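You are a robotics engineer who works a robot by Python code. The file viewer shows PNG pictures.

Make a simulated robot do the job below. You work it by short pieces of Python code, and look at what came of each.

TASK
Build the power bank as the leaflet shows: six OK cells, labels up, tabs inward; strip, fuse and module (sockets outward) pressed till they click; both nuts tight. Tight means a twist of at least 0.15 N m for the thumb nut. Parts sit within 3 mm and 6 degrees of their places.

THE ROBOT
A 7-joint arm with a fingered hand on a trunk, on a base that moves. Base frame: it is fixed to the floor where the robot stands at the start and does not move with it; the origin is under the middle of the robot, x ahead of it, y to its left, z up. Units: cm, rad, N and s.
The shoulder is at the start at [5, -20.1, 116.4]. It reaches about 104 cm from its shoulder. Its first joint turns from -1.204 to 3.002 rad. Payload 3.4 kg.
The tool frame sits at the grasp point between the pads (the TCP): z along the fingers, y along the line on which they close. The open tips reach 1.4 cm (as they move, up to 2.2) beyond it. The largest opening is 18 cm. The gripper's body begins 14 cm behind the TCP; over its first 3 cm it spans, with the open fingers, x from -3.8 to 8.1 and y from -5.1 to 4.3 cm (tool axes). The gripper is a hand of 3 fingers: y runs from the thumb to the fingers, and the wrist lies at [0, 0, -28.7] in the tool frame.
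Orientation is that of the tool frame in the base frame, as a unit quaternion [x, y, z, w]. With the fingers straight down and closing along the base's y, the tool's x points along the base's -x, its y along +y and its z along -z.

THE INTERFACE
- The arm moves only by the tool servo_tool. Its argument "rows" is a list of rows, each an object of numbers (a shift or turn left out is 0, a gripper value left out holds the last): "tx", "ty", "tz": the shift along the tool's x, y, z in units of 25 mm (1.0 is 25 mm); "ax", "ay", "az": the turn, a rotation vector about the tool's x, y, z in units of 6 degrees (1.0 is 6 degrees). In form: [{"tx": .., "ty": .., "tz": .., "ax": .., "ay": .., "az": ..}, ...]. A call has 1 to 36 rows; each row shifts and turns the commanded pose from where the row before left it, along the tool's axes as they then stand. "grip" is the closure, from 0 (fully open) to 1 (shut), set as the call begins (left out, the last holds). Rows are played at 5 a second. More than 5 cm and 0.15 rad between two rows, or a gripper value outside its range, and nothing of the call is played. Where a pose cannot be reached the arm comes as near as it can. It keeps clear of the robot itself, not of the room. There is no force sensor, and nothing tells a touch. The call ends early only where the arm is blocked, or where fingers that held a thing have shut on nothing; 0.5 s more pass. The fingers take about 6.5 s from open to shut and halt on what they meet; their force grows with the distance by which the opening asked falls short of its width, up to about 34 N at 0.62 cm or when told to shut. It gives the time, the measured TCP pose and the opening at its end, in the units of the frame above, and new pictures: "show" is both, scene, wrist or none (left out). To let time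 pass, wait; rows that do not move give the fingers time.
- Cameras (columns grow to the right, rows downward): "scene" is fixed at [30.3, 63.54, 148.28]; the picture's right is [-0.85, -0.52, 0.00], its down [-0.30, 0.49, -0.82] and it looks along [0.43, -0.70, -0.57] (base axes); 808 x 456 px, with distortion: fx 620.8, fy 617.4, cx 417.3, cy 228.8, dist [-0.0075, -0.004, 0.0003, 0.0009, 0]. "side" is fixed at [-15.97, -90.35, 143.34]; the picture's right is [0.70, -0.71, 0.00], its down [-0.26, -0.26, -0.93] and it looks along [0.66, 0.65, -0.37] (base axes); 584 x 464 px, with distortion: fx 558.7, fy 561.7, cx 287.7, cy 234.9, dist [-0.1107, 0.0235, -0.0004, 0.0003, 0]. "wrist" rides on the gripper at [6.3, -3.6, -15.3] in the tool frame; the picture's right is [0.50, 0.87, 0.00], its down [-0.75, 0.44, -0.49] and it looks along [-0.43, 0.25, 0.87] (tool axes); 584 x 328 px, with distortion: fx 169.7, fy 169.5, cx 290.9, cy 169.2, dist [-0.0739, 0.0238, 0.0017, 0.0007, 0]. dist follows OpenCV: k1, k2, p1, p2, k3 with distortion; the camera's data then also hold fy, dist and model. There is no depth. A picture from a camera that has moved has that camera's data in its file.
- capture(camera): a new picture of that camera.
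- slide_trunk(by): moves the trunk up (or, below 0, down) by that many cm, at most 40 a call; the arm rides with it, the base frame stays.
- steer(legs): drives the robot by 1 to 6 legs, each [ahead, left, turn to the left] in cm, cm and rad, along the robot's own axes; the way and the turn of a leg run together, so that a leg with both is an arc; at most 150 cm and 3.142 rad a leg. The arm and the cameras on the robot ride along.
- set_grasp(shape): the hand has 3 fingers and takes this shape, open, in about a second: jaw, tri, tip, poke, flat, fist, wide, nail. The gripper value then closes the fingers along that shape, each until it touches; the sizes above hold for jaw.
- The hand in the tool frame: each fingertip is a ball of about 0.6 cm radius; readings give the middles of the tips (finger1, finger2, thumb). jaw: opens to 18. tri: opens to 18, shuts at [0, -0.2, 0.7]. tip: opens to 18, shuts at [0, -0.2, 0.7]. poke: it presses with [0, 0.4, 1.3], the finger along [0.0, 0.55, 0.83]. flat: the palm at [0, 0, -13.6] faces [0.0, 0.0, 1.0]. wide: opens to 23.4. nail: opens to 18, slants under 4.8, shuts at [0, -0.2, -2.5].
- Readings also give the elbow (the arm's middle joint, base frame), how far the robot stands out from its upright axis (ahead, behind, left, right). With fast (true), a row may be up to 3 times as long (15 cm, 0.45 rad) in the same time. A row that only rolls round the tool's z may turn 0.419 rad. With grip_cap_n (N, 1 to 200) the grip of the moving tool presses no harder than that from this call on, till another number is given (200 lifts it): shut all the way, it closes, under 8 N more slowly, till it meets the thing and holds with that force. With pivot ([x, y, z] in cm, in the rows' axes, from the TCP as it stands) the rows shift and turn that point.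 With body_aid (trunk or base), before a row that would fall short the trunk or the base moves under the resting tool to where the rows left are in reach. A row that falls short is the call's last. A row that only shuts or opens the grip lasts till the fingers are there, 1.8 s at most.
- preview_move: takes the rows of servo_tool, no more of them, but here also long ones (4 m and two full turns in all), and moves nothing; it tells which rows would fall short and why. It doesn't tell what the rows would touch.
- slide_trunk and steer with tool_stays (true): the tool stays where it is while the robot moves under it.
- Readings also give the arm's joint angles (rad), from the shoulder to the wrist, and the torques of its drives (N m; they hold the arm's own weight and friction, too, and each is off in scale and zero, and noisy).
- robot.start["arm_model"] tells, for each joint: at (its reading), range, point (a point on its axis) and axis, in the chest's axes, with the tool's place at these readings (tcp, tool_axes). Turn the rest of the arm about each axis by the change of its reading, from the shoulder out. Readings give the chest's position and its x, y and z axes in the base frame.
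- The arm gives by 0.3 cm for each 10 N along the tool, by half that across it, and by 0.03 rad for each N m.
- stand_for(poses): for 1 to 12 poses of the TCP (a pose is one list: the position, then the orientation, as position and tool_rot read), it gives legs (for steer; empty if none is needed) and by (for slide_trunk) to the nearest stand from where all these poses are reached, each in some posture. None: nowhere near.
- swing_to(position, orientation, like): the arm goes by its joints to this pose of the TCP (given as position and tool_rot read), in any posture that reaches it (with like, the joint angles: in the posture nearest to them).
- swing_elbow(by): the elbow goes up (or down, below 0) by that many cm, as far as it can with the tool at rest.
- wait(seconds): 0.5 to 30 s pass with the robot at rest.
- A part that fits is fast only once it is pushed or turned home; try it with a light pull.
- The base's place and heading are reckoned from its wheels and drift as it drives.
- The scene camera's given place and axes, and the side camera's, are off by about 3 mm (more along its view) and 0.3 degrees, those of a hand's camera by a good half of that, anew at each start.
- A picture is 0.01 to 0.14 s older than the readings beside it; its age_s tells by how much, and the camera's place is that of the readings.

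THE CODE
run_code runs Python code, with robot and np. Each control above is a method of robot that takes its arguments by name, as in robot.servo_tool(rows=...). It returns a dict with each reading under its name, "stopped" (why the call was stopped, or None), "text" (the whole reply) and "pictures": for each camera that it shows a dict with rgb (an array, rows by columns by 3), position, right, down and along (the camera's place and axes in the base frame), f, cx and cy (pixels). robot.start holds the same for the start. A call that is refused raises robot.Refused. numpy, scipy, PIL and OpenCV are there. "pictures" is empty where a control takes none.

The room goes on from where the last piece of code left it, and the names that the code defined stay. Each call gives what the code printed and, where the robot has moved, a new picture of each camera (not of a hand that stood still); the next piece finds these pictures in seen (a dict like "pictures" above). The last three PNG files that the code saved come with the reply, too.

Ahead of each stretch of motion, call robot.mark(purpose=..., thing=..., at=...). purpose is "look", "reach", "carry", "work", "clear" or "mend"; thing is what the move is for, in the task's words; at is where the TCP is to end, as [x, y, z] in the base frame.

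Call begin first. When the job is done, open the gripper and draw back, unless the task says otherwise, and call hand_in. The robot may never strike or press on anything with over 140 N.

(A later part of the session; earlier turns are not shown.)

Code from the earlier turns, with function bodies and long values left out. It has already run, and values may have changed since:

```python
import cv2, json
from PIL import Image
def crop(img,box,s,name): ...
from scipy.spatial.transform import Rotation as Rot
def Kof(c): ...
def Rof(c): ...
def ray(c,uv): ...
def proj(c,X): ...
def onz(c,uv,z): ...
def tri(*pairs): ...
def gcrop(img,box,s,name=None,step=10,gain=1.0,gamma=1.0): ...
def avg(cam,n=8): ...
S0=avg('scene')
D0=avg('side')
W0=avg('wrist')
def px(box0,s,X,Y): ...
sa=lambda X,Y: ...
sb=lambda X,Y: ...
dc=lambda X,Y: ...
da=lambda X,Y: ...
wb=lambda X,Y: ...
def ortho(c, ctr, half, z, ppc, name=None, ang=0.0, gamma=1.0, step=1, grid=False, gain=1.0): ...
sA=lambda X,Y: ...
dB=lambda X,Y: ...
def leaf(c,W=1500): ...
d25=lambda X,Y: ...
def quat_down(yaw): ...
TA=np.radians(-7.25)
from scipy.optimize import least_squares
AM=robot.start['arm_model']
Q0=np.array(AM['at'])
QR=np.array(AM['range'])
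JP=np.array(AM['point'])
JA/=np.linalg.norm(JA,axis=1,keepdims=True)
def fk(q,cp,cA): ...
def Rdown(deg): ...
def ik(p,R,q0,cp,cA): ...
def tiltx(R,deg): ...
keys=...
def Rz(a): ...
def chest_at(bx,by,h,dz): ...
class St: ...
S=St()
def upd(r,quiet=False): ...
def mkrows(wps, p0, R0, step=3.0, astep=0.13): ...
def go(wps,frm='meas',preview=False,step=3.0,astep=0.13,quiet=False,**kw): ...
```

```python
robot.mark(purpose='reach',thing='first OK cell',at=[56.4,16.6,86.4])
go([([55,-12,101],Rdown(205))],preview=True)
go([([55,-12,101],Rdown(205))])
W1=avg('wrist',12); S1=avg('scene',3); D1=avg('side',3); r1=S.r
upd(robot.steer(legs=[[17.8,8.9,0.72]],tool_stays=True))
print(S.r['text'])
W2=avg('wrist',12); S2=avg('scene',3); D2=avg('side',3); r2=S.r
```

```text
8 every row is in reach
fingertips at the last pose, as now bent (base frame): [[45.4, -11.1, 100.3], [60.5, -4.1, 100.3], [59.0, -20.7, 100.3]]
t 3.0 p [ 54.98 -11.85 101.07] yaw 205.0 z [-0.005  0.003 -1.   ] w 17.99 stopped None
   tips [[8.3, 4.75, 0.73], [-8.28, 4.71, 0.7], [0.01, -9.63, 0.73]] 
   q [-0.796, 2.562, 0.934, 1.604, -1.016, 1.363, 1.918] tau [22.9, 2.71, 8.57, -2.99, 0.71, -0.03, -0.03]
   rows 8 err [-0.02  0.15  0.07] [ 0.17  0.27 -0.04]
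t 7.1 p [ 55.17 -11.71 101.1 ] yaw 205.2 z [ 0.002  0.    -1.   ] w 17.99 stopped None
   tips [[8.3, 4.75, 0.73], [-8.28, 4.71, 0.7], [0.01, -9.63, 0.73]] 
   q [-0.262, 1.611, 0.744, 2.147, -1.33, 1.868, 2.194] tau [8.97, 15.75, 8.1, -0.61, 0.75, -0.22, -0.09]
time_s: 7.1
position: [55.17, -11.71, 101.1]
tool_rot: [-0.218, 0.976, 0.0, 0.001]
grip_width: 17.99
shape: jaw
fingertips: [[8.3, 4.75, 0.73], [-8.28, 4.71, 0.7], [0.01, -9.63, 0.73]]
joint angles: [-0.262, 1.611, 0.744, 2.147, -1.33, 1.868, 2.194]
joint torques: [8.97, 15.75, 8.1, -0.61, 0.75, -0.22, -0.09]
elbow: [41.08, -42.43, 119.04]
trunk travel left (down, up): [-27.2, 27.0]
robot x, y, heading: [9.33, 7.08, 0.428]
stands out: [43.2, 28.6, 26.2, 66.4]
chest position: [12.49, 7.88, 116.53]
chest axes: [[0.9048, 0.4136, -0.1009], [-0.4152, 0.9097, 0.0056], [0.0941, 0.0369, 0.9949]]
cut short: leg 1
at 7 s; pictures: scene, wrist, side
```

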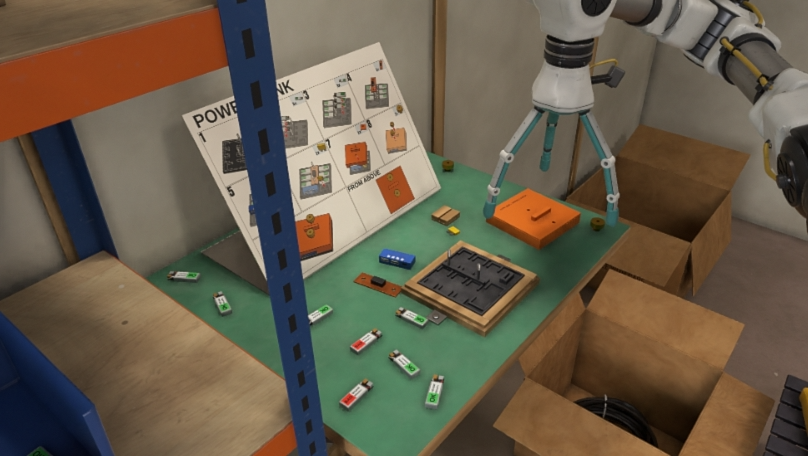

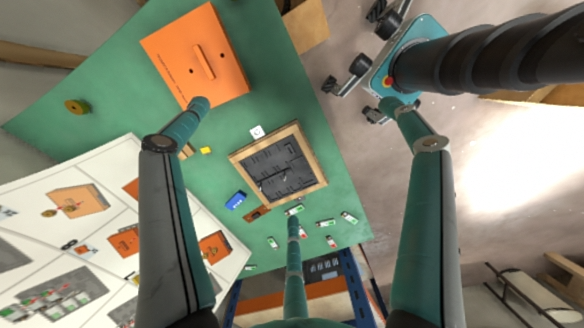

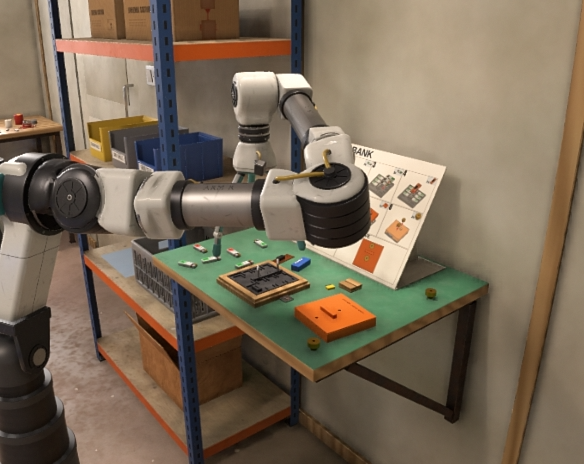

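```python
upd(robot.steer(legs=[[6.9,3.8,0.292]]))
print(S.r['text'])
W3=avg('wrist',12); S3=avg('scene',3); D3=avg('side',3); r3=S.r
a=ortho(W1,(66,-5),(18,24),85.6,16,step=5,grid=True)
b=ortho(W3,(66,-5),(18,24),85.6,16,step=5,grid=True)
Image.fromarray(np.hstack([a,b])).save('a.png')
```

```text
t 8.7 p [ 62.55   9.51 101.02] yaw 222.2 z [-0.001  0.002 -1.   ] w 17.99 stopped None
   tips [[8.3, 4.75, 0.73], [-8.28, 4.71, 0.7], [0.01, -9.63, 0.73]] 
   q [-0.262, 1.607, 0.744, 2.145, -1.332, 1.869, 2.19] tau [9.4, 15.58, 8.6, -0.56, 0.72, -0.15, -0.02]
time_s: 8.7
position: [62.55, 9.51, 101.02]
tool_rot: [-0.36, 0.933, 0.001, 0.0]
grip_width: 17.99
shape: jaw
fingertips: [[8.3, 4.75, 0.73], [-8.28, 4.71, 0.7], [0.01, -9.63, 0.73]]
joint angles: [-0.262, 1.607, 0.744, 2.145, -1.332, 1.869, 2.19]
joint torques: [9.4, 15.58, 8.6, -0.56, 0.72, -0.15, -0.02]
elbow: [58.44, -23.65, 119.1]
trunk travel left (down, up): [-27.2, 27.0]
robot x, y, heading: [13.35, 14.19, 0.727]
stands out: [43.2, 28.0, 24.7, 66.4]
chest position: [15.95, 15.86, 116.66]
chest axes: [[0.7427, 0.6619, -0.1013], [-0.6649, 0.7469, 0.0059], [0.0796, 0.063, 0.9948]]
at 9 s; pictures: scene, wrist, side, a.png
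```

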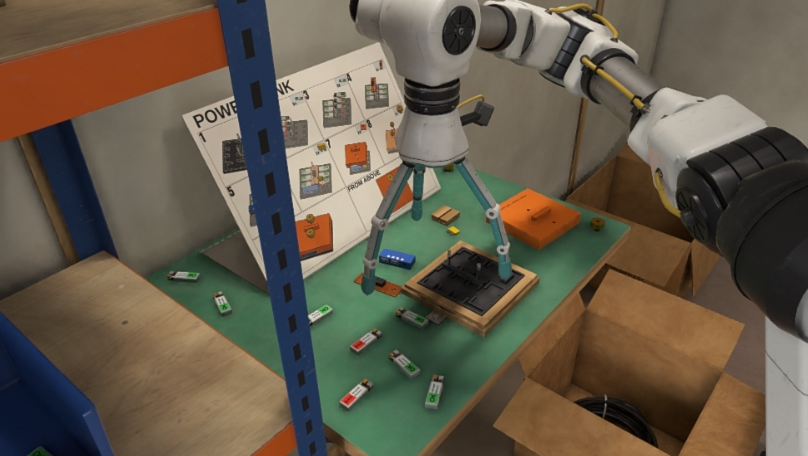

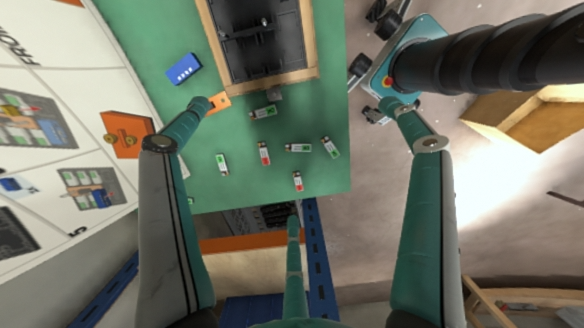

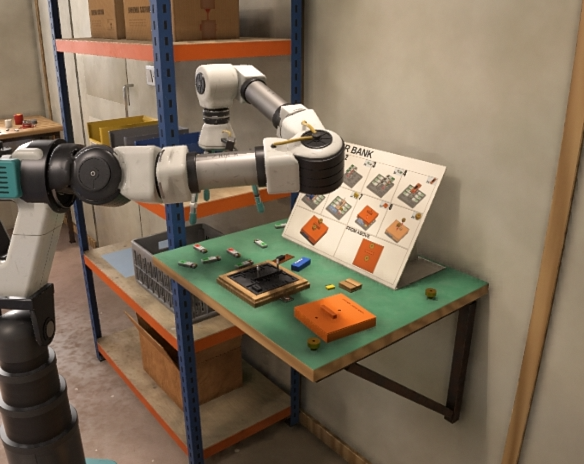

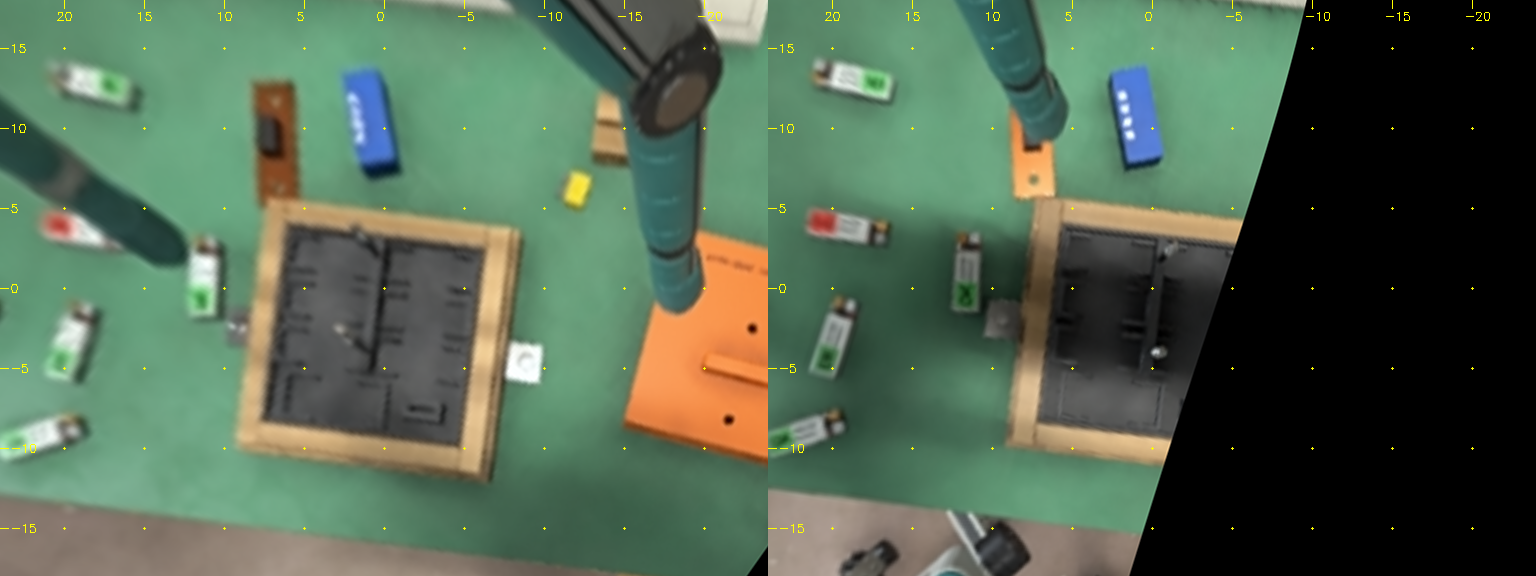

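```python
def tcp_for(c,R,off,z=None):
    p=np.array([c[0],c[1],0.])-R@np.array([off[0],off[1],0.])
    p[2]=z; return p
R=Rdown(290); p=tcp_for((56.65,16.7),R,(0,-.47),89.5)
robot.mark(purpose='reach',thing='first OK cell',at=[float(p[0]),float(p[1]),86.4])
go([(p,R)],preview=True,step=.8)
```

```text
19 every row is in reach
fingertips at the last pose, as now bent (base frame): [[54.5, 7.1, 88.8], [48.8, 22.7, 88.8], [65.2, 19.9, 88.8]]
at 9 s; pictures: scene, wrist, side
```

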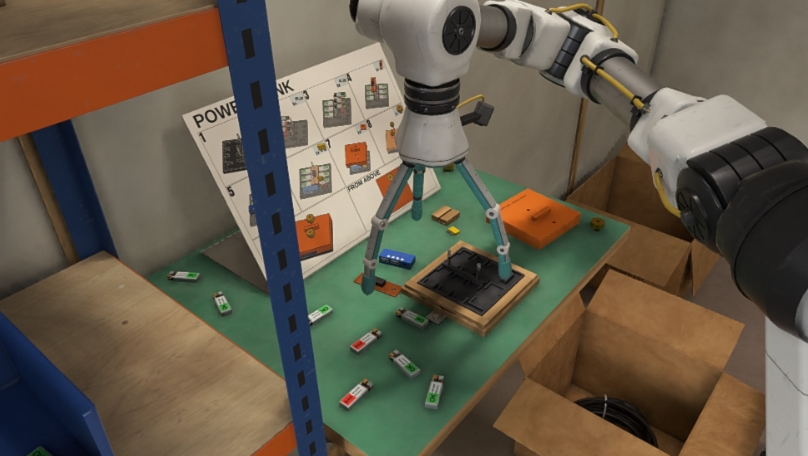

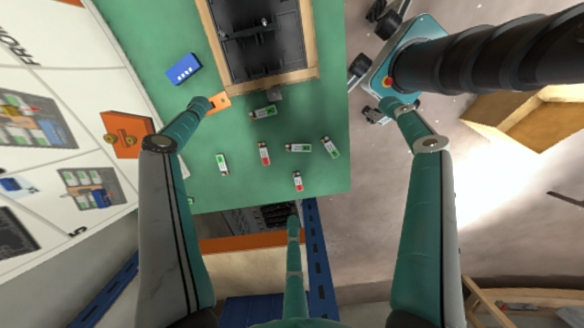

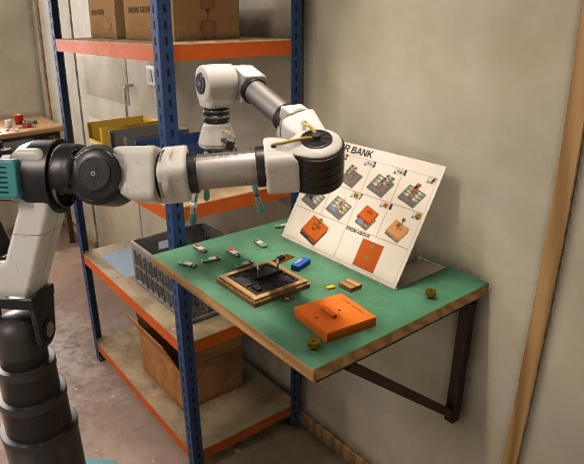

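```python
def G(w): return float(np.clip(1-w/18.0,0,1))
SN=[]
def snap(tag,n=12):
    d=dict(tag=tag,W=avg('wrist',n),S=avg('scene',2),D=avg('side',2),r=S.log[-1],p=S.p.copy(),R=S.R.copy())
    SN.append(d); return d
go([(p,R)],step=.8,grip=G(5.0),grip_cap_n=8)
s=snap('hoverA')
def tipsW(s): return s['p']+np.array(s['r']['fingertips'])@s['R'].T
def mark_pts(c,X,box,sc,name=None,rad=None,gamma=.8,col=(255,0,0)):
    im=gcrop(c['rgb'],box,sc,gamma=gamma)
    for x in np.atleast_2d(X):
        u=proj(c,x); U=(int((u[0]-box[0]+.5)*sc),int((u[1]-box[1]+.5)*sc))
        cv2.circle(im,U,2,col,-1)
        if rad: cv2.circle(im,U,int(rad*c['f']/((x-c['position'])@c['along'])*sc),col,1)
    if name: Image.fromarray(im).save(name)
    return im
def boxat(c,X,hw,hh):
    u=proj(c,np.array(X,float)).round().astype(int); H,W=c['rgb'].shape[:2]
    x0=int(np.clip(u[0]-hw,0,W-2*hw)); y0=int(np.clip(u[1]-hh,0,H-2*hh)); return (x0,y0,x0+2*hw,y0+2*hh)
T=tipsW(s)
mark_pts(s['W'],T,(220,90,360,210),8,'a.png',.62)
mark_pts(s['S'],T,boxat(s['S'],s['p'],70,60),8,'b.png',.62)
```

```text
t 13.1 p [56.09 16.53 89.42] yaw 290.0 z [ 0.003 -0.002 -1.   ] w 4.96 stopped None
   tips [[2.74, 1.59, 0.71], [-2.73, 1.55, 0.65], [-0.01, -3.09, 0.7]] 
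   q [-0.569, 1.887, 0.627, 2.325, -1.442, 1.363, 1.311] tau [12.53, 10.77, 7.26, -0.12, 0.61, -0.03, -0.09]
   rows 19 err [-0.12 -0.01 -0.08] [-0.13 -0.19 -0.05]
at 13 s; pictures: scene, wrist, side, a.png, b.png
```

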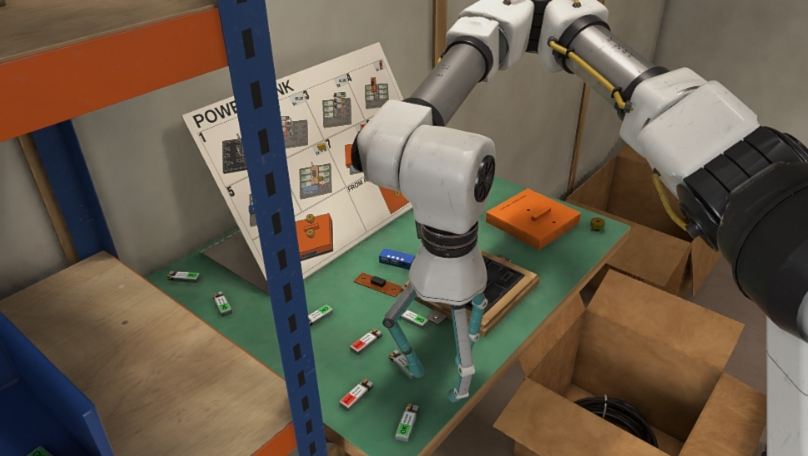

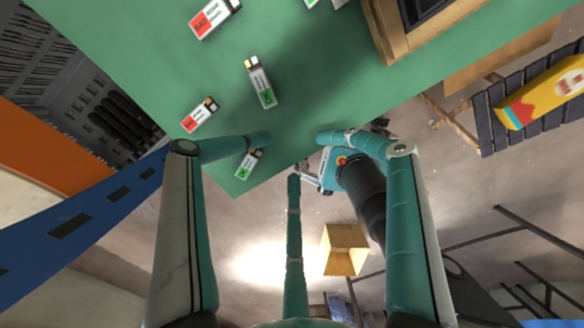

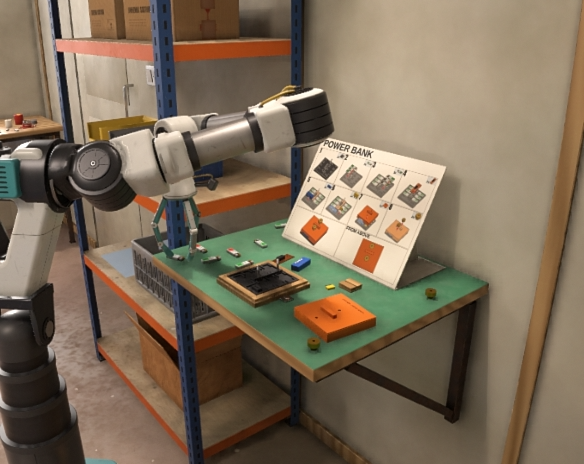

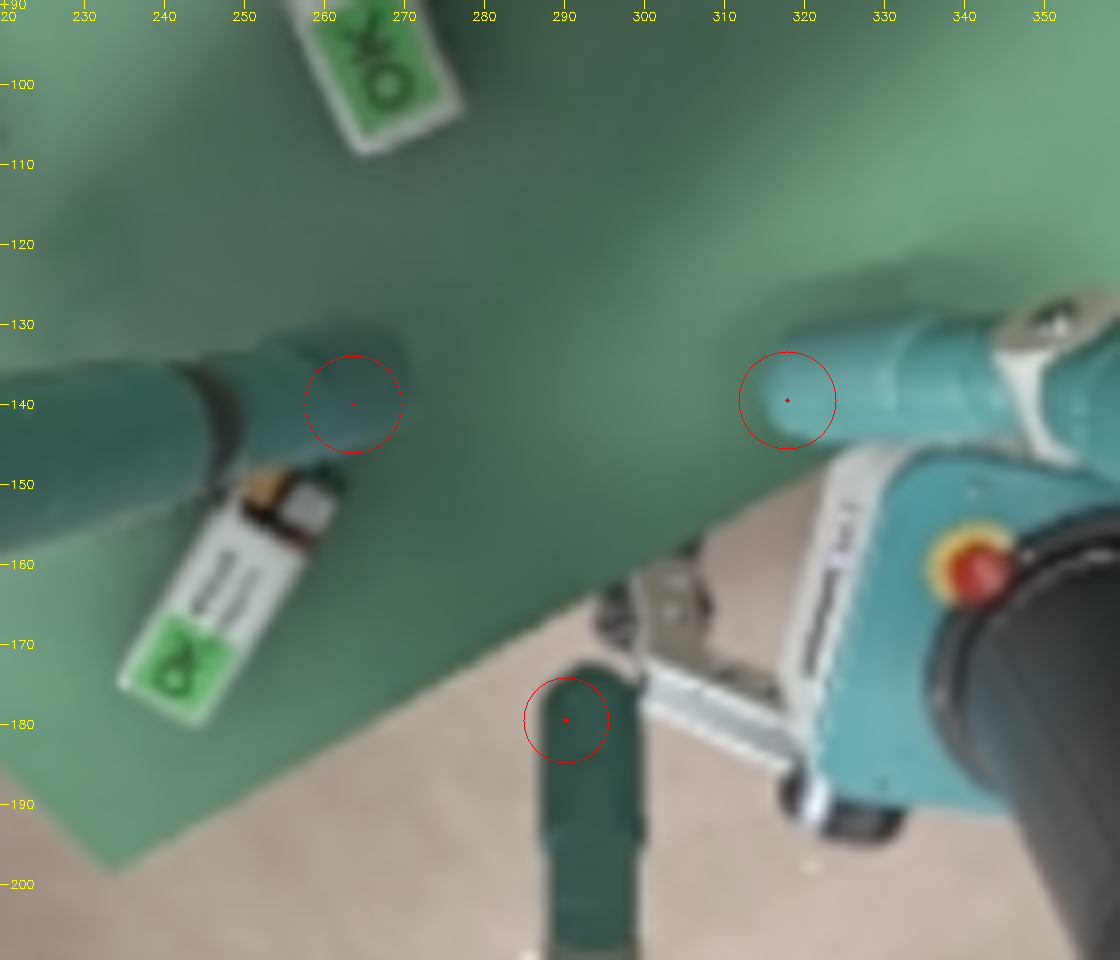

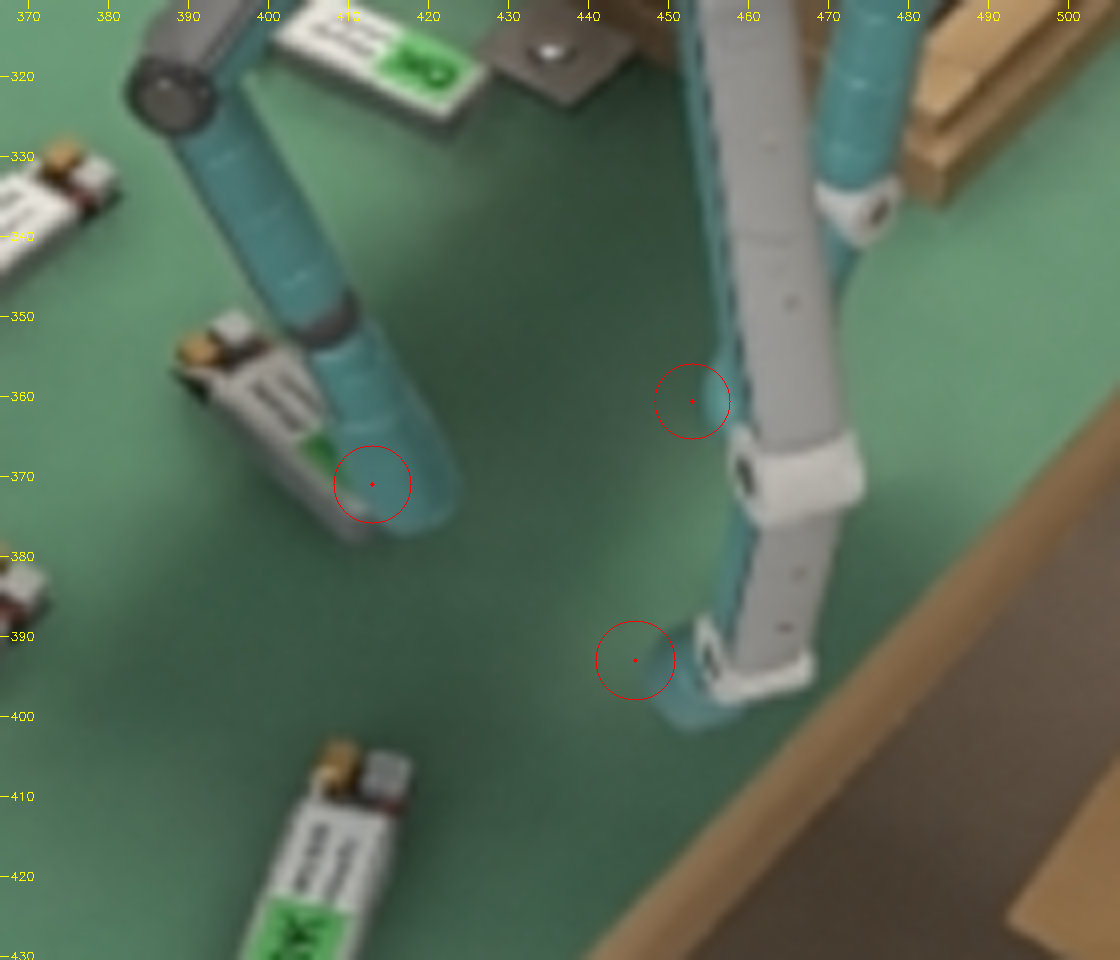

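```python
d=np.abs(s['S']['rgb']-S0['rgb']).max(2)
Image.fromarray(np.clip(d*3,0,255).astype(np.uint8)).resize((1212,684)).save('c.png')
a=ortho(s['W'],(60,18),7,85.6,55,grid=True)
b=ortho(s['S'],(60,18),7,85.6,55,grid=True)
Image.fromarray(np.hstack([a,b])).save('a.png')
im=mark_pts(s['D'],T,(140,165,240,280),8,None,.62)
im2=gcrop(s['S']['rgb'],(370,225,520,409),5)
Image.fromarray(np.hstack([im,im2])).save('b.png')
```

```text
at 13 s; pictures: c.png, a.png, b.png
```

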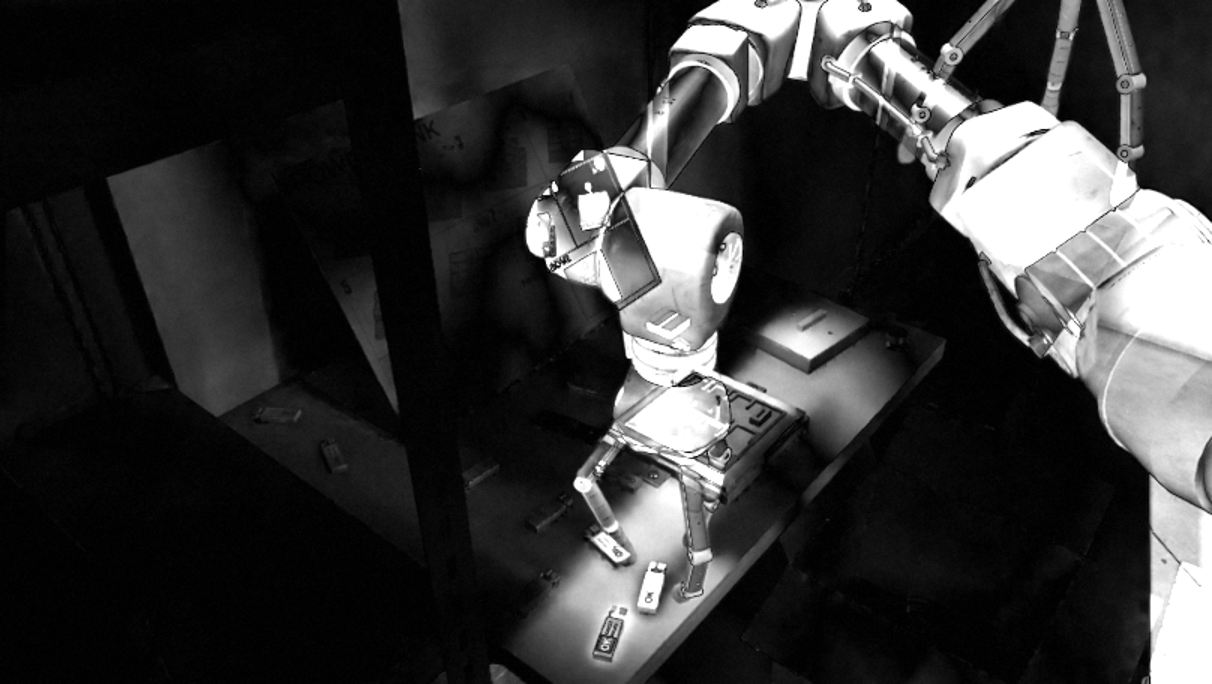

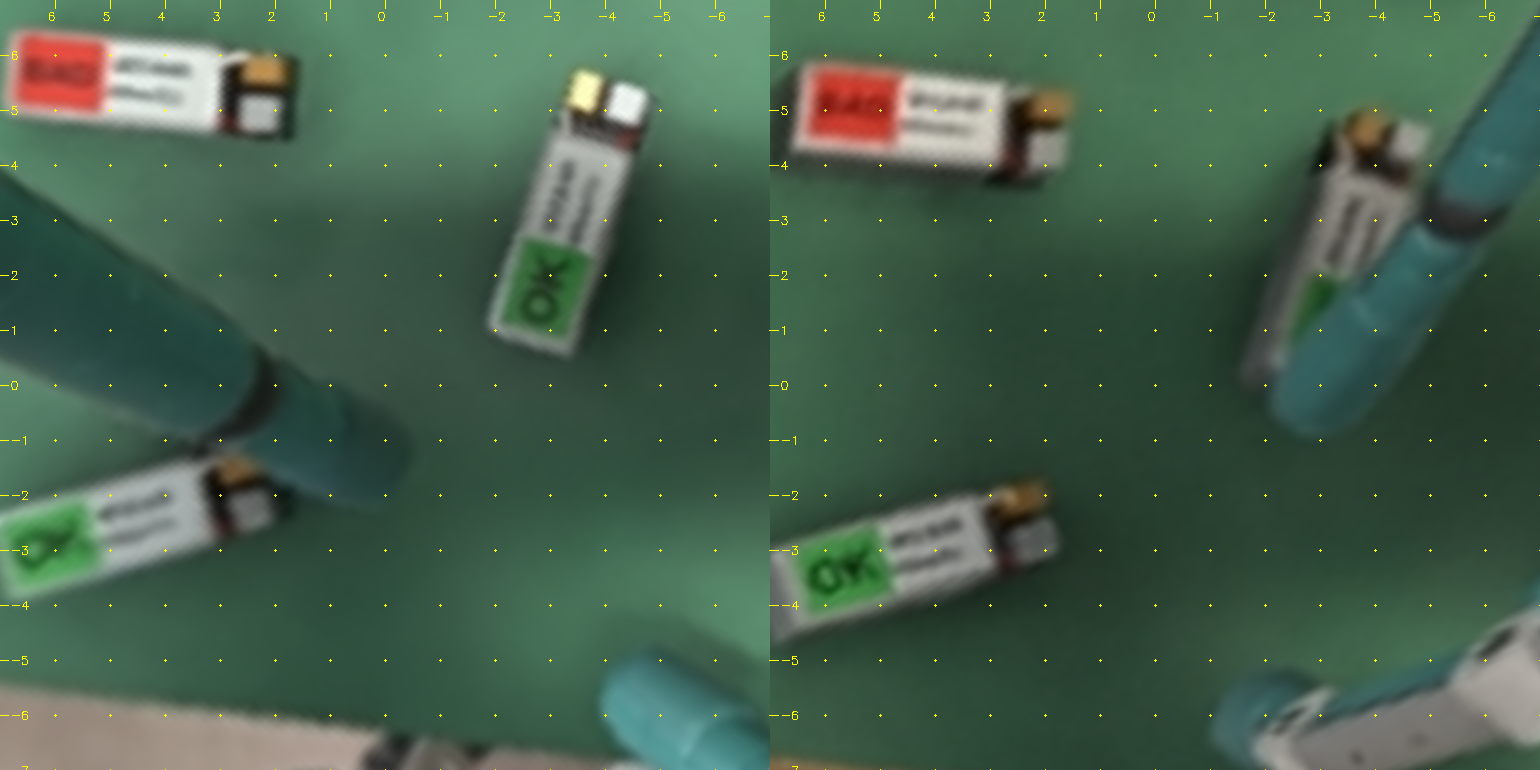

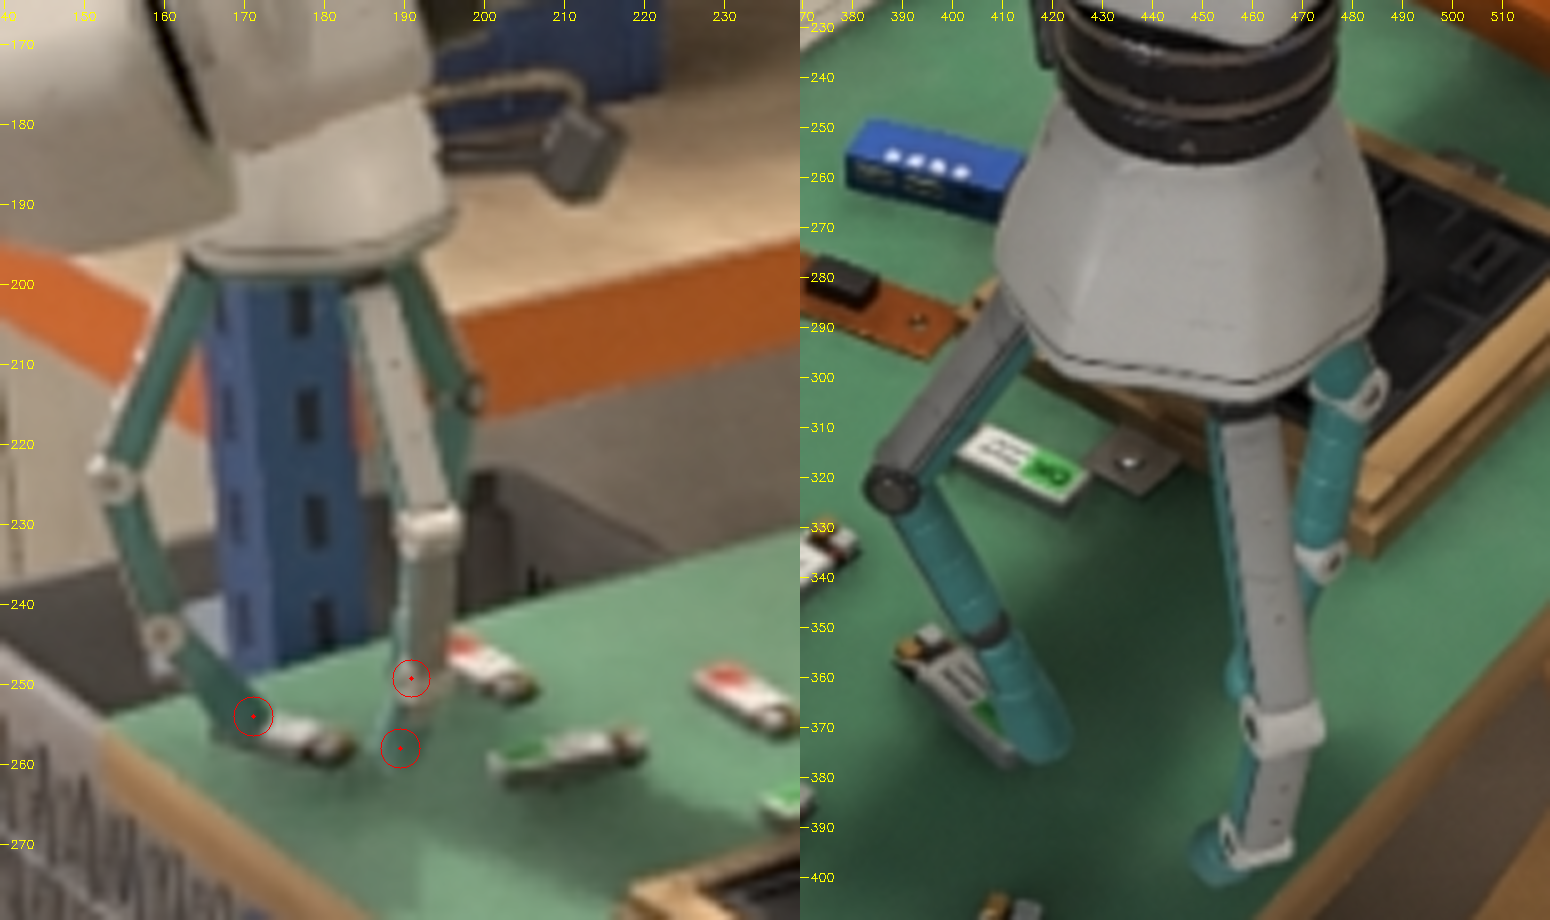

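```python
a=ortho(s['W'],(63.15,14.7),(3,1.6),85.6,110,ang=np.radians(-17),grid=True,step=.5,gamma=.8)
b=ortho(s['W'],(57.5,22.55),(3,1.6),85.6,110,ang=np.radians(-74),grid=True,step=.5,gamma=.8)
c=ortho(s['W'],(69.8,14.1),(3,1.6),85.6,110,ang=np.radians(-99),grid=True,step=.5,gamma=.8)
d=ortho(s['W'],(65.45,22.4),(3,1.6),85.6,110,ang=np.radians(-95),grid=True,step=.5,gamma=.8)
Image.fromarray(np.hstack([a,b,c,d])).save('a.png')
T0=np.array(robot.start['position'])+np.array(robot.start['fingertips'])@Rot.from_quat(robot.start['tool_rot']).as_matrix().T
T3=np.array(r3['position'])+np.array(r3['fingertips'])@Rot.from_quat(r3['tool_rot']).as_matrix().T
L=[mark_pts(c,T_,boxat(c,T_[i],20,20),10,None,.62) for c,T_ in ((W0,T0),(W3,T3)) for i in range(3)]
Image.fromarray(np.vstack([np.hstack(L[:3]),np.hstack(L[3:])])).save('b.png')
for c,r in ((W0,robot.start),(W1,r1),(W2,r2),(W3,r3),(s['W'],s['r'])):
    R_=Rot.from_quat(r['tool_rot']).as_matrix(); print((R_.T@(c['position']-r['position'])).round(3),(Rof(c)@R_).round(4).ravel())
```

```text
[  6.247  -3.728 -15.23 ] [ 0.4981  0.8672 -0.0025 -0.7553  0.4324 -0.4924 -0.426   0.247   0.8703]
[  6.415  -3.68  -15.338] [ 0.501   0.8654 -0.0015 -0.7536  0.4354 -0.4925 -0.4256  0.248   0.8703]
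[  6.29   -3.577 -15.221] [ 4.981e-01  8.670e-01 -6.000e-04 -7.549e-01  4.334e-01 -4.921e-01
 -4.266e-01  2.455e-01  8.705e-01]
[  6.224  -3.781 -15.332] [ 0.5003  0.8658 -0.0014 -0.7545  0.4352 -0.4912 -0.4247  0.2468  0.8711]
[  6.38   -3.61  -15.451] [ 4.988e-01  8.667e-01  4.000e-04 -7.539e-01  4.341e-01 -4.931e-01
 -4.275e-01  2.456e-01  8.699e-01]
at 13 s; pictures: a.png, b.png
```

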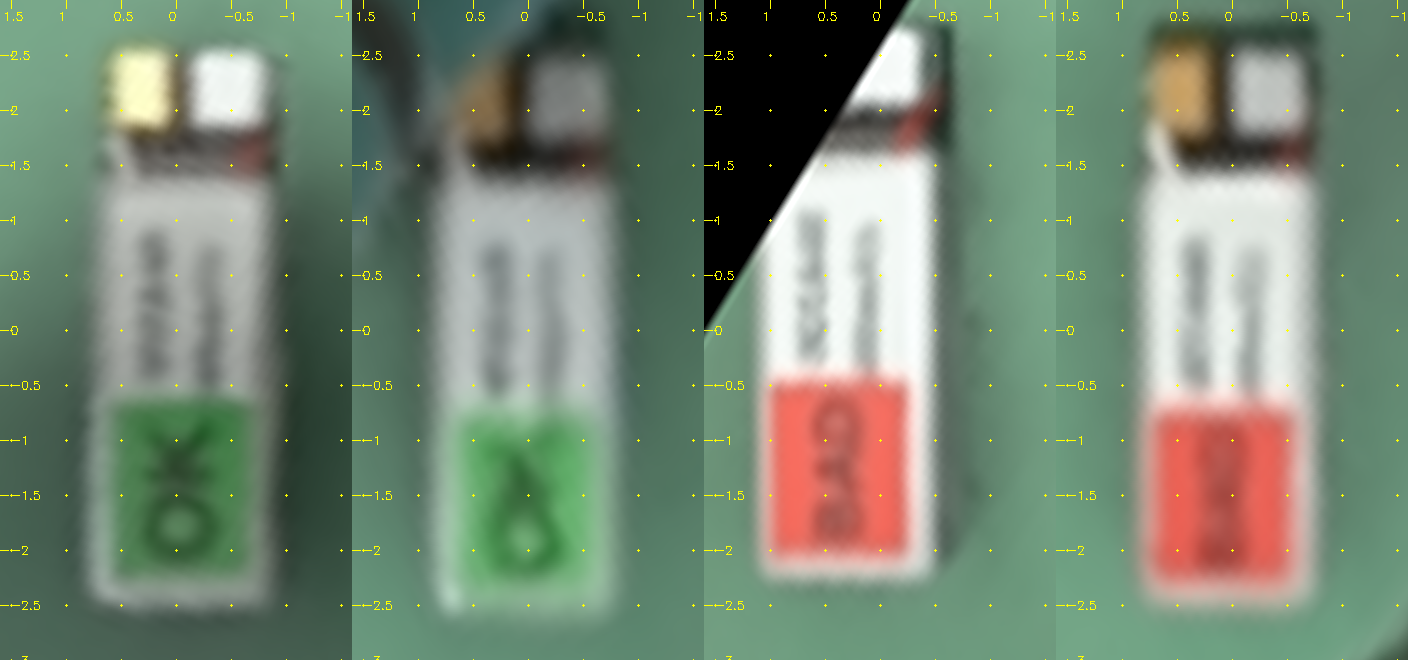

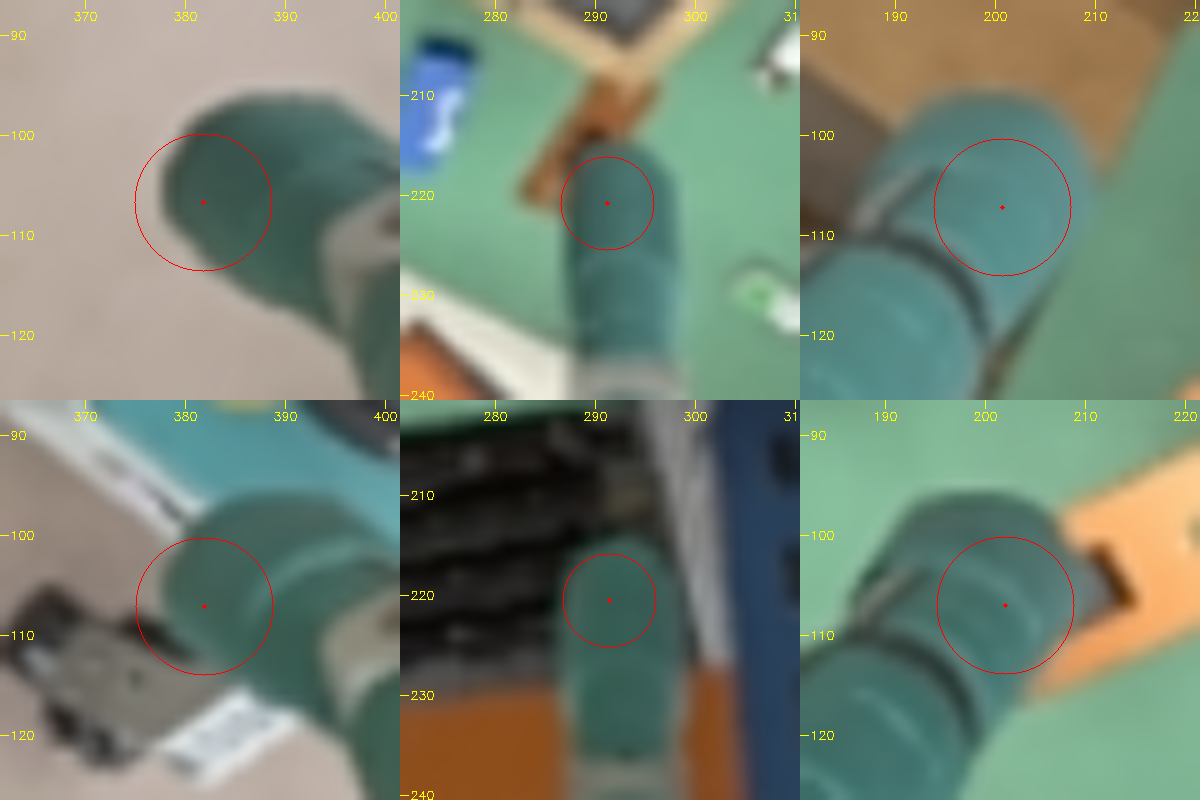

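```python
from scipy.ndimage import map_coordinates
CP=np.array([6.3,-3.64,-15.3]); _r=np.array([.5,.8660,0]); _a=np.array([-.4265,.2462,.8703]); _a/=np.linalg.norm(_a); CR=np.array([_r,np.cross(_a,_r),_a])
def adj(c,x):   # x: shift (camera axes, cm), turn (camera axes, rad)
    R=Rof(c); u,_,vt=np.linalg.svd(R); R=u@vt
    d=dict(c); d['position']=np.array(c['position'])+x[:3]@R
    R2=Rot.from_rotvec(x[3:6]).as_matrix().T@R; d['right'],d['down'],d['along']=R2; return d
def drift(c,x):
    d=dict(c); R=Rz(x[2]); o=np.array([62,0,0.]); d['position']=R@(c['position']-o)+o+[x[0],x[1],0]
    d['right'],d['down'],d['along']=Rof(c)@R.T; return d
def rect(pose,x0,x1,y0,y1,z):
    R=Rz(pose[2]); P=np.array([[x0,y0,0],[x1,y0,0],[x1,y1,0],[x0,y1,0]])@R.T+[pose[0],pose[1],z]
    return [(P[i],P[(i+1)%4]) for i in range(4)]   # inside lies to the left
def meas(c,P0,P1,pol,w=(1,0,0),srch=2.0,trim=.18,thr=6,mask=None):
    key='g%s'%(w,)
    if key not in c: c[key]=c['rgb'].astype(np.float32)@np.array(w,np.float32)
    g=c[key]; H,W=g.shape
    if min((P0-c['position'])@c['along'],(P1-c['position'])@c['along'])<3: return np.zeros((0,2))
    L=np.linalg.norm(proj(c,P1)-proj(c,P0)); n=int(np.clip(L*(1-2*trim)/1.5,2,40))
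    t=np.linspace(trim,1-trim,n)[:,None]; X=P0+t*(P1-P0); u=proj(c,X); tg=proj(c,X+.01*(P1-P0))-u; tg/=np.linalg.norm(tg,axis=1,keepdims=True)
    nr=np.c_[tg[:,1],-tg[:,0]]  # to the left as seen from above
    ss=np.arange(-srch-.5,srch+.51,.1); out=[]
    for a,b in zip(u,nr):
        if not(4<a[0]<W-5 and 4<a[1]<H-5): continue
        if mask is not None and mask[int(round(a[1])),int(round(a[0]))]: continue
        x0,y0=max(int(a[0])-9,0),max(int(a[1])-9,0)
        q=a+ss[:,None]*b; v=map_coordinates(g[y0:y0+20,x0:x0+20],[q[:,1]-y0,q[:,0]-x0],order=3,mode='nearest')
        gr=pol*(v[10:]-v[:-10]); i=gr.argmax()
        if gr[i]>thr and 0<i<len(gr)-1: out.append(a+ss[i+5]*b)
    return np.array(out).reshape(-1,2)
def norm_pts(c,uv):
    if len(uv)==0: return np.zeros((0,3))
    p=cv2.undistortPointsIter(uv.reshape(-1,1,2),Kof(c),np.array(c['dist'],float),None,None,(3,50,1e-9)).reshape(-1,2)
    return np.c_[p,np.ones(len(p))]
def eres(c,P0,P1,n):
    R=Rof(c); l=np.cross(R@(P0-c['position']),R@(P1-c['position'])); l/=np.hypot(l[0],l[1])
    return n@l*c['f']
CD=dict(x0=-2.4,x1=1.42,hw=.76,g0=-2.18,g1=-.62,gw=.61)
def cellsegs(pose,z,CD=CD,bad=False):
    return [(a,b,1,(.5,0,.5)) for a,b in rect(pose,CD['x0'],CD['x1'],-CD['hw'],CD['hw'],z)]+[(a,b,-1,(0,.5,.5) if bad else (.5,0,.5)) for a,b in rect(pose,CD['g0'],CD['g1'],-CD['gw'],CD['gw'],z)[1:2]]
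def fitmodel(cs,fn,x0,srch=(3,1.5,1.2),masks=None,prior=None,verbose=False,thr=6):
    x=np.array(x0,float); cs=cs if isinstance(cs,list) else [cs]
    for sr in srch:
        M=[[norm_pts(c,meas(c,a,b,p,w,sr,thr=thr,mask=None if masks is None else masks[j])) for a,b,p,w in fn(x)] for j,c in enumerate(cs)]
        def f(x):
            sg=fn(x)
            return np.concatenate([eres(c,a,b,n) for c,m in zip(cs,M) for (a,b,p,w),n in zip(sg,m)]+[(x-x0)*(.05 if prior is None else prior)])
        so=least_squares(f,x,loss='cauchy',f_scale=.3*sr); x=so.x
    if verbose: print('n',[[len(n) for n in m] for m in M],'med',np.median(np.abs(so.fun)).round(2))
    return x
def draw(c,segs,box,sc,name=None,gamma=.8,gain=1.,col=(255,0,0)):
    im=gcrop(c['rgb'],box,sc,gamma=gamma,gain=gain,step=20)
    for sg in segs:
        u=proj(c,sg[0]+np.linspace(0,1,8)[:,None]*(sg[1]-sg[0])); U=((u-box[:2]+.5)*sc*16).astype(np.int32)
        cv2.polylines(im,[U],False,col,1,cv2.LINE_AA,4)
    if name: Image.fromarray(im).save(name)
    return im
rad=np.radians
cells={'A0':[56.35,16.5,rad(-71)],'A':[56.95,22.3,rad(-74)],'B':[62.4,14.55,rad(-18)],'C':[66.35,6.25,rad(-2)],'D':[78.45,13.35,rad(78)],'X':[69.2,13.9,rad(-99)],'Y':[64.8,22.2,rad(-95)],'E':[92.55,18.55,rad(-29)],'F':[102.6,17.25,rad(27)]}
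def nestsegs(t,z,hi,ho):
    return [(a,b,-1,(1,0,0)) for a,b in rect(t,-hi,hi,-hi,hi,z)]+[(a,b,1,(1,0,0)) for a,b in rect(t,-ho,ho,-ho,ho,z)]
V=[('S',S0,None,['A0','B','C','X','Y','E','F'],1),('D',D0,None,['A0','B','D','X','Y'],1),('W',W0,0,[],1),('W',W1,0,['A0','B','C','D'],1),('W',W3,None,['A0','B','C','D','X','Y'],1),('W',SN[0]['W'],None,['A','B','X','Y'],1)]
names=list(cells)
def unpack(x):
    return dict(W=x[0:6],S=x[6:12],D=x[12:18],dr=x[18:21],tray=x[21:24],zt=x[24],hi=x[25],ho=x[26],zc=x[27],x1=x[28],hw=x[29],g1=x[30],bias=x[31:34],cells={k:x[34+3*i:37+3*i] for i,k in enumerate(names)})
def camof(P,v):
    c=adj(v[1],P[v[0]])
    if v[0]!='W' or v[2] is not None: c=drift(c,P['dr'])
    return c
# measure edges in each picture round its own best fit
OBS=[]
for v in V:
    c=v[1]; o={}
    off={'S':[0,0],'D':[.6,.3],'W':[.55,.1]}[v[0]] if v[2] is None else [.3,0]
    for k in v[3]:
        fn=lambda x:cellsegs(x,85.7,bad=k in 'XY')
        x=fitmodel(c,fn,np.array(cells[k])+[*off,0],srch=(2.5,2,1.2))
        o[k]=[norm_pts(c,meas(c,*sg,1.2)) for sg in fn(x)]
        print(v[0],k,(x-cells[k]).round(2),end='; ')
    fn=lambda x:nestsegs(x,87.1,x[3],x[4])
    x=fitmodel(c,fn,[62.25+off[0],-4.85+off[1],TA,6.0,7.5],srch=(3,2,1.2))
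    o['nest']=[norm_pts(c,meas(c,*sg,1.2,trim=.05)) for sg in fn(x)]
    print('\n nest',x.round(3),[len(n) for n in o['nest']]); OBS.append(o)
```

```text
S A0 [ 0.07  0.02 -0.01]; S B [-0.03  0.01 -0.  ]; S C [-0.05 -0.03 -0.04]; S X [ 0.05 -0.18 -0.01]; S Y [-0.02 -0.02 -0.03]; S E [-0.03  0.03  0.01]; S F [-0.02 -0.18 -0.06]; 
 nest [62.109 -4.467 -0.129  6.062  7.38 ] [40, 35, 40, 35, 40, 40, 40, 40]
D A0 [0.8  0.82 0.08]; D B [0.75 0.73 0.24]; D D [ 0.99  0.78 -0.06]; D X [0.94 0.89 0.05]; D Y [0.83 1.03 0.06]; 
 nest [62.806 -4.624 -0.122  6.115  7.474] [27, 20, 26, 21, 34, 25, 32, 26]

 nest [62.454 -4.939 -0.134  5.994  7.334] [20, 19, 19, 21, 13, 24, 23, 26]
W A0 [ 0.31  0.2  -0.01]; W B [ 0.17 -0.04  0.08]; W C [ 0.23 -0.01  0.06]; W D [ 0.27 -0.21 -0.07]; 
 nest [62.488 -5.    -0.129  6.013  7.302] [37, 30, 32, 33, 40, 38, 38, 40]
W A0 [0.55 0.34 0.03]; W B [0.43 0.31 0.04]; W C [ 0.54  0.3  -0.03]; W D [ 0.55  0.24 -0.01]; W X [0.56 0.23 0.01]; W Y [ 0.48  0.35 -0.01]; 
 nest [62.907 -4.473 -0.114  6.034  7.477] [0, 35, 40, 26, 0, 33, 23, 22]
W A [0.55 0.34 0.03]; W B [ 0.68  0.12 -0.03]; W X [0.63 0.01 0.  ]; W Y [ 0.66  0.23 -0.  ]; 
 nest [62.945 -4.656 -0.127  6.06   7.42 ] [0, 0, 7, 0, 0, 0, 11, 19]
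at 13 s; pictures: none, as the robot has not moved
```

```python
CT=dict(W0); CT['position']=CP; CT['right'],CT['down'],CT['along']=CR
print(proj(CT,np.array(SN[0]['r']['fingertips'])).round(1),proj(CT,np.array(robot.start['fingertips'])).round(1))
tipobs=[(SN[0]['r']['fingertips'],[[321.3,137.4],[293.3,178.4],[264.4,137.4]]),(robot.start['fingertips'],[[386,104],[292.6,219.8],[201,104]])]
x0=np.r_[np.zeros(18),.3,.3,0,62.9,-4.5,TA,87.1,6.03,7.4,85.7,1.42,.76,-.62,0,0,0,np.concatenate([np.array(cells[k])+[.55,.2,0] for k in names])]
def BA(x):
    P=unpack(x); out=[P['W']/([.2]*3+[.003]*3),P['S']/([.3,.3,.6]+[.005]*3),P['D']/([.3,.3,.6]+[.005]*3),P['dr']/[.5,.5,.01],P['bias']/.3,[(P['zt']-87.1)/1,(P['hi']-6.03)/.3]]
    cd=dict(CD,x1=P['x1'],hw=P['hw'],g1=P['g1'])
    for v,o in zip(V,OBS):
        if v[0]=='D': continue
        c=camof(P,v); b=P['bias']['SDW'.index(v[0])]
        for k,m in o.items():
            sg=nestsegs(P['tray'],P['zt'],P['hi'],P['ho'])[:4] if k=='nest' else cellsegs(P['cells'][k],P['zc'],cd)
            for (a,b_,p,w),n in zip(sg,m): out.append((eres(c,a,b_,n)+b*p)/(.3*np.sqrt(max(len(n),1))))
    for t,u in tipobs: out.append((proj(adj(CT,P['W']),np.array(t))-u).ravel()/.7)
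    return np.concatenate(out)
so=least_squares(BA,x0,loss='soft_l1',x_scale='jac'); PB=unpack(so.x)
sd=np.sqrt(np.diag(np.linalg.pinv(so.jac.T@so.jac))); PS=unpack(sd)
for k,v in PB.items(): print(k,np.round(v,4) if k!='cells' else {a:b.round(3).tolist() for a,b in v.items()}, np.round(PS[k],3) if k!='cells' else '')
print(so.cost)
```

```text
[[318.6 139.7]
 [290.7 180. ]
 [263.9 140.2]] [[380.8 106.9]
 [290.5 220.4]
 [200.5 106.9]]
W [-0.2228  0.1603  0.1461  0.0011  0.0022 -0.0014] [0.068 0.056 0.086 0.002 0.002 0.002]
S [-0.0869 -0.0067  0.6641  0.0024 -0.0017 -0.0014] [0.239 0.237 0.454 0.002 0.003 0.003]
D [-0. -0.  0. -0. -0.  0.] [0.3   0.3   0.6   0.005 0.005 0.005]
dr [0.4714 0.5132 0.0089] [0.064 0.093 0.003]
tray [63.1769 -4.3955 -0.1137] [0.063 0.062 0.006]
zt 86.9898 0.138
hi 6.0729 0.03
ho -190.0207 0.0
zc 85.8896 0.148
x1 1.344 0.039
hw 0.7487 0.017
g1 -0.613 0.02
bias [-0.097  -0.     -0.2612] [0.098 0.3   0.088]
cells {'A0': [57.137, 16.786, -1.227], 'A': [57.536, 22.715, -1.29], 'B': [63.076, 14.899, -0.303], 'C': [67.084, 6.653, -0.042], 'D': [79.043, 13.686, 1.345], 'X': [69.852, 14.124, -1.712], 'Y': [65.367, 22.502, -1.665], 'E': [93.002, 19.219, -0.472], 'F': [103.038, 17.842, 0.396]} 
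67.92225718119369
at 13 s; pictures: none, as the robot has not moved
```

```python
WOFF=PB['W'].copy()
def wc(s): return adj(s['W'],WOFF)
def sc(s): return drift(adj(s['S'] if 'S' in s else s,PB['S']),PB['dr'])
def dcam(s): return drift(s['D'] if 'D' in s else s,np.array([.3,.3,.009]))
def campose(c):
    u,_,vt=np.linalg.svd(Rof(c).T@CR); R=u@vt; return np.array(c['position'])-R@CP,R
def boxsegs(o,R,lo,hi):
    import itertools
    C={k:o+R@np.where(np.array(k),hi,lo) for k in itertools.product((0,1),repeat=3)}
    return [(C[a],C[b]) for a in C for b in C if a<b and sum(x!=y for x,y in zip(a,b))==1]
def cyl(p0,p1,r,n=16):
    a=(p1-p0)/np.linalg.norm(p1-p0); u=np.cross(a,[.3,.2,.9]); u/=np.linalg.norm(u); v=np.cross(a,u)
    t=np.linspace(0,2*np.pi,n+1); ring=r*(np.cos(t)[:,None]*u+np.sin(t)[:,None]*v)
    return [(p+ring[i],p+ring[i+1]) for p in (p0,p1) for i in range(n)]+[(p0+ring[i],p1+ring[i]) for i in range(0,n,2)]
def armsegs(r,q=None):
    p,R,pts,axs=fk(np.array(r['joint angles']) if q is None else q,r['chest position'],r['chest axes']); w=pts[5]
    return cyl(w+4*axs[5],w-10.5*axs[5],4.2)+cyl(w-12*axs[4],pts[3],3.5)
post=boxsegs(np.array([64.6,31.5,0]),Rz(rad(-6.7)),[0,0,60],[4,4,150])
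for nm,c,r,box in (('a.png',sc(SN[0]),SN[0]['r'],(200,0,620,300)),('b.png',dcam(D3),r3,(130,0,400,230)),('c.png',wc(SN[0]),SN[0]['r'],(0,60,300,328))):
    draw(c,(armsegs(r) if nm!='c.png' else [])+(post if nm!='c.png' else boxsegs(np.array([64.6,31.5,0]),Rz(rad(-6.7)),[0,0,20],[4,4,97])),box,3,nm)
```

```text
at 13 s; pictures: a.png, b.png, c.png
```

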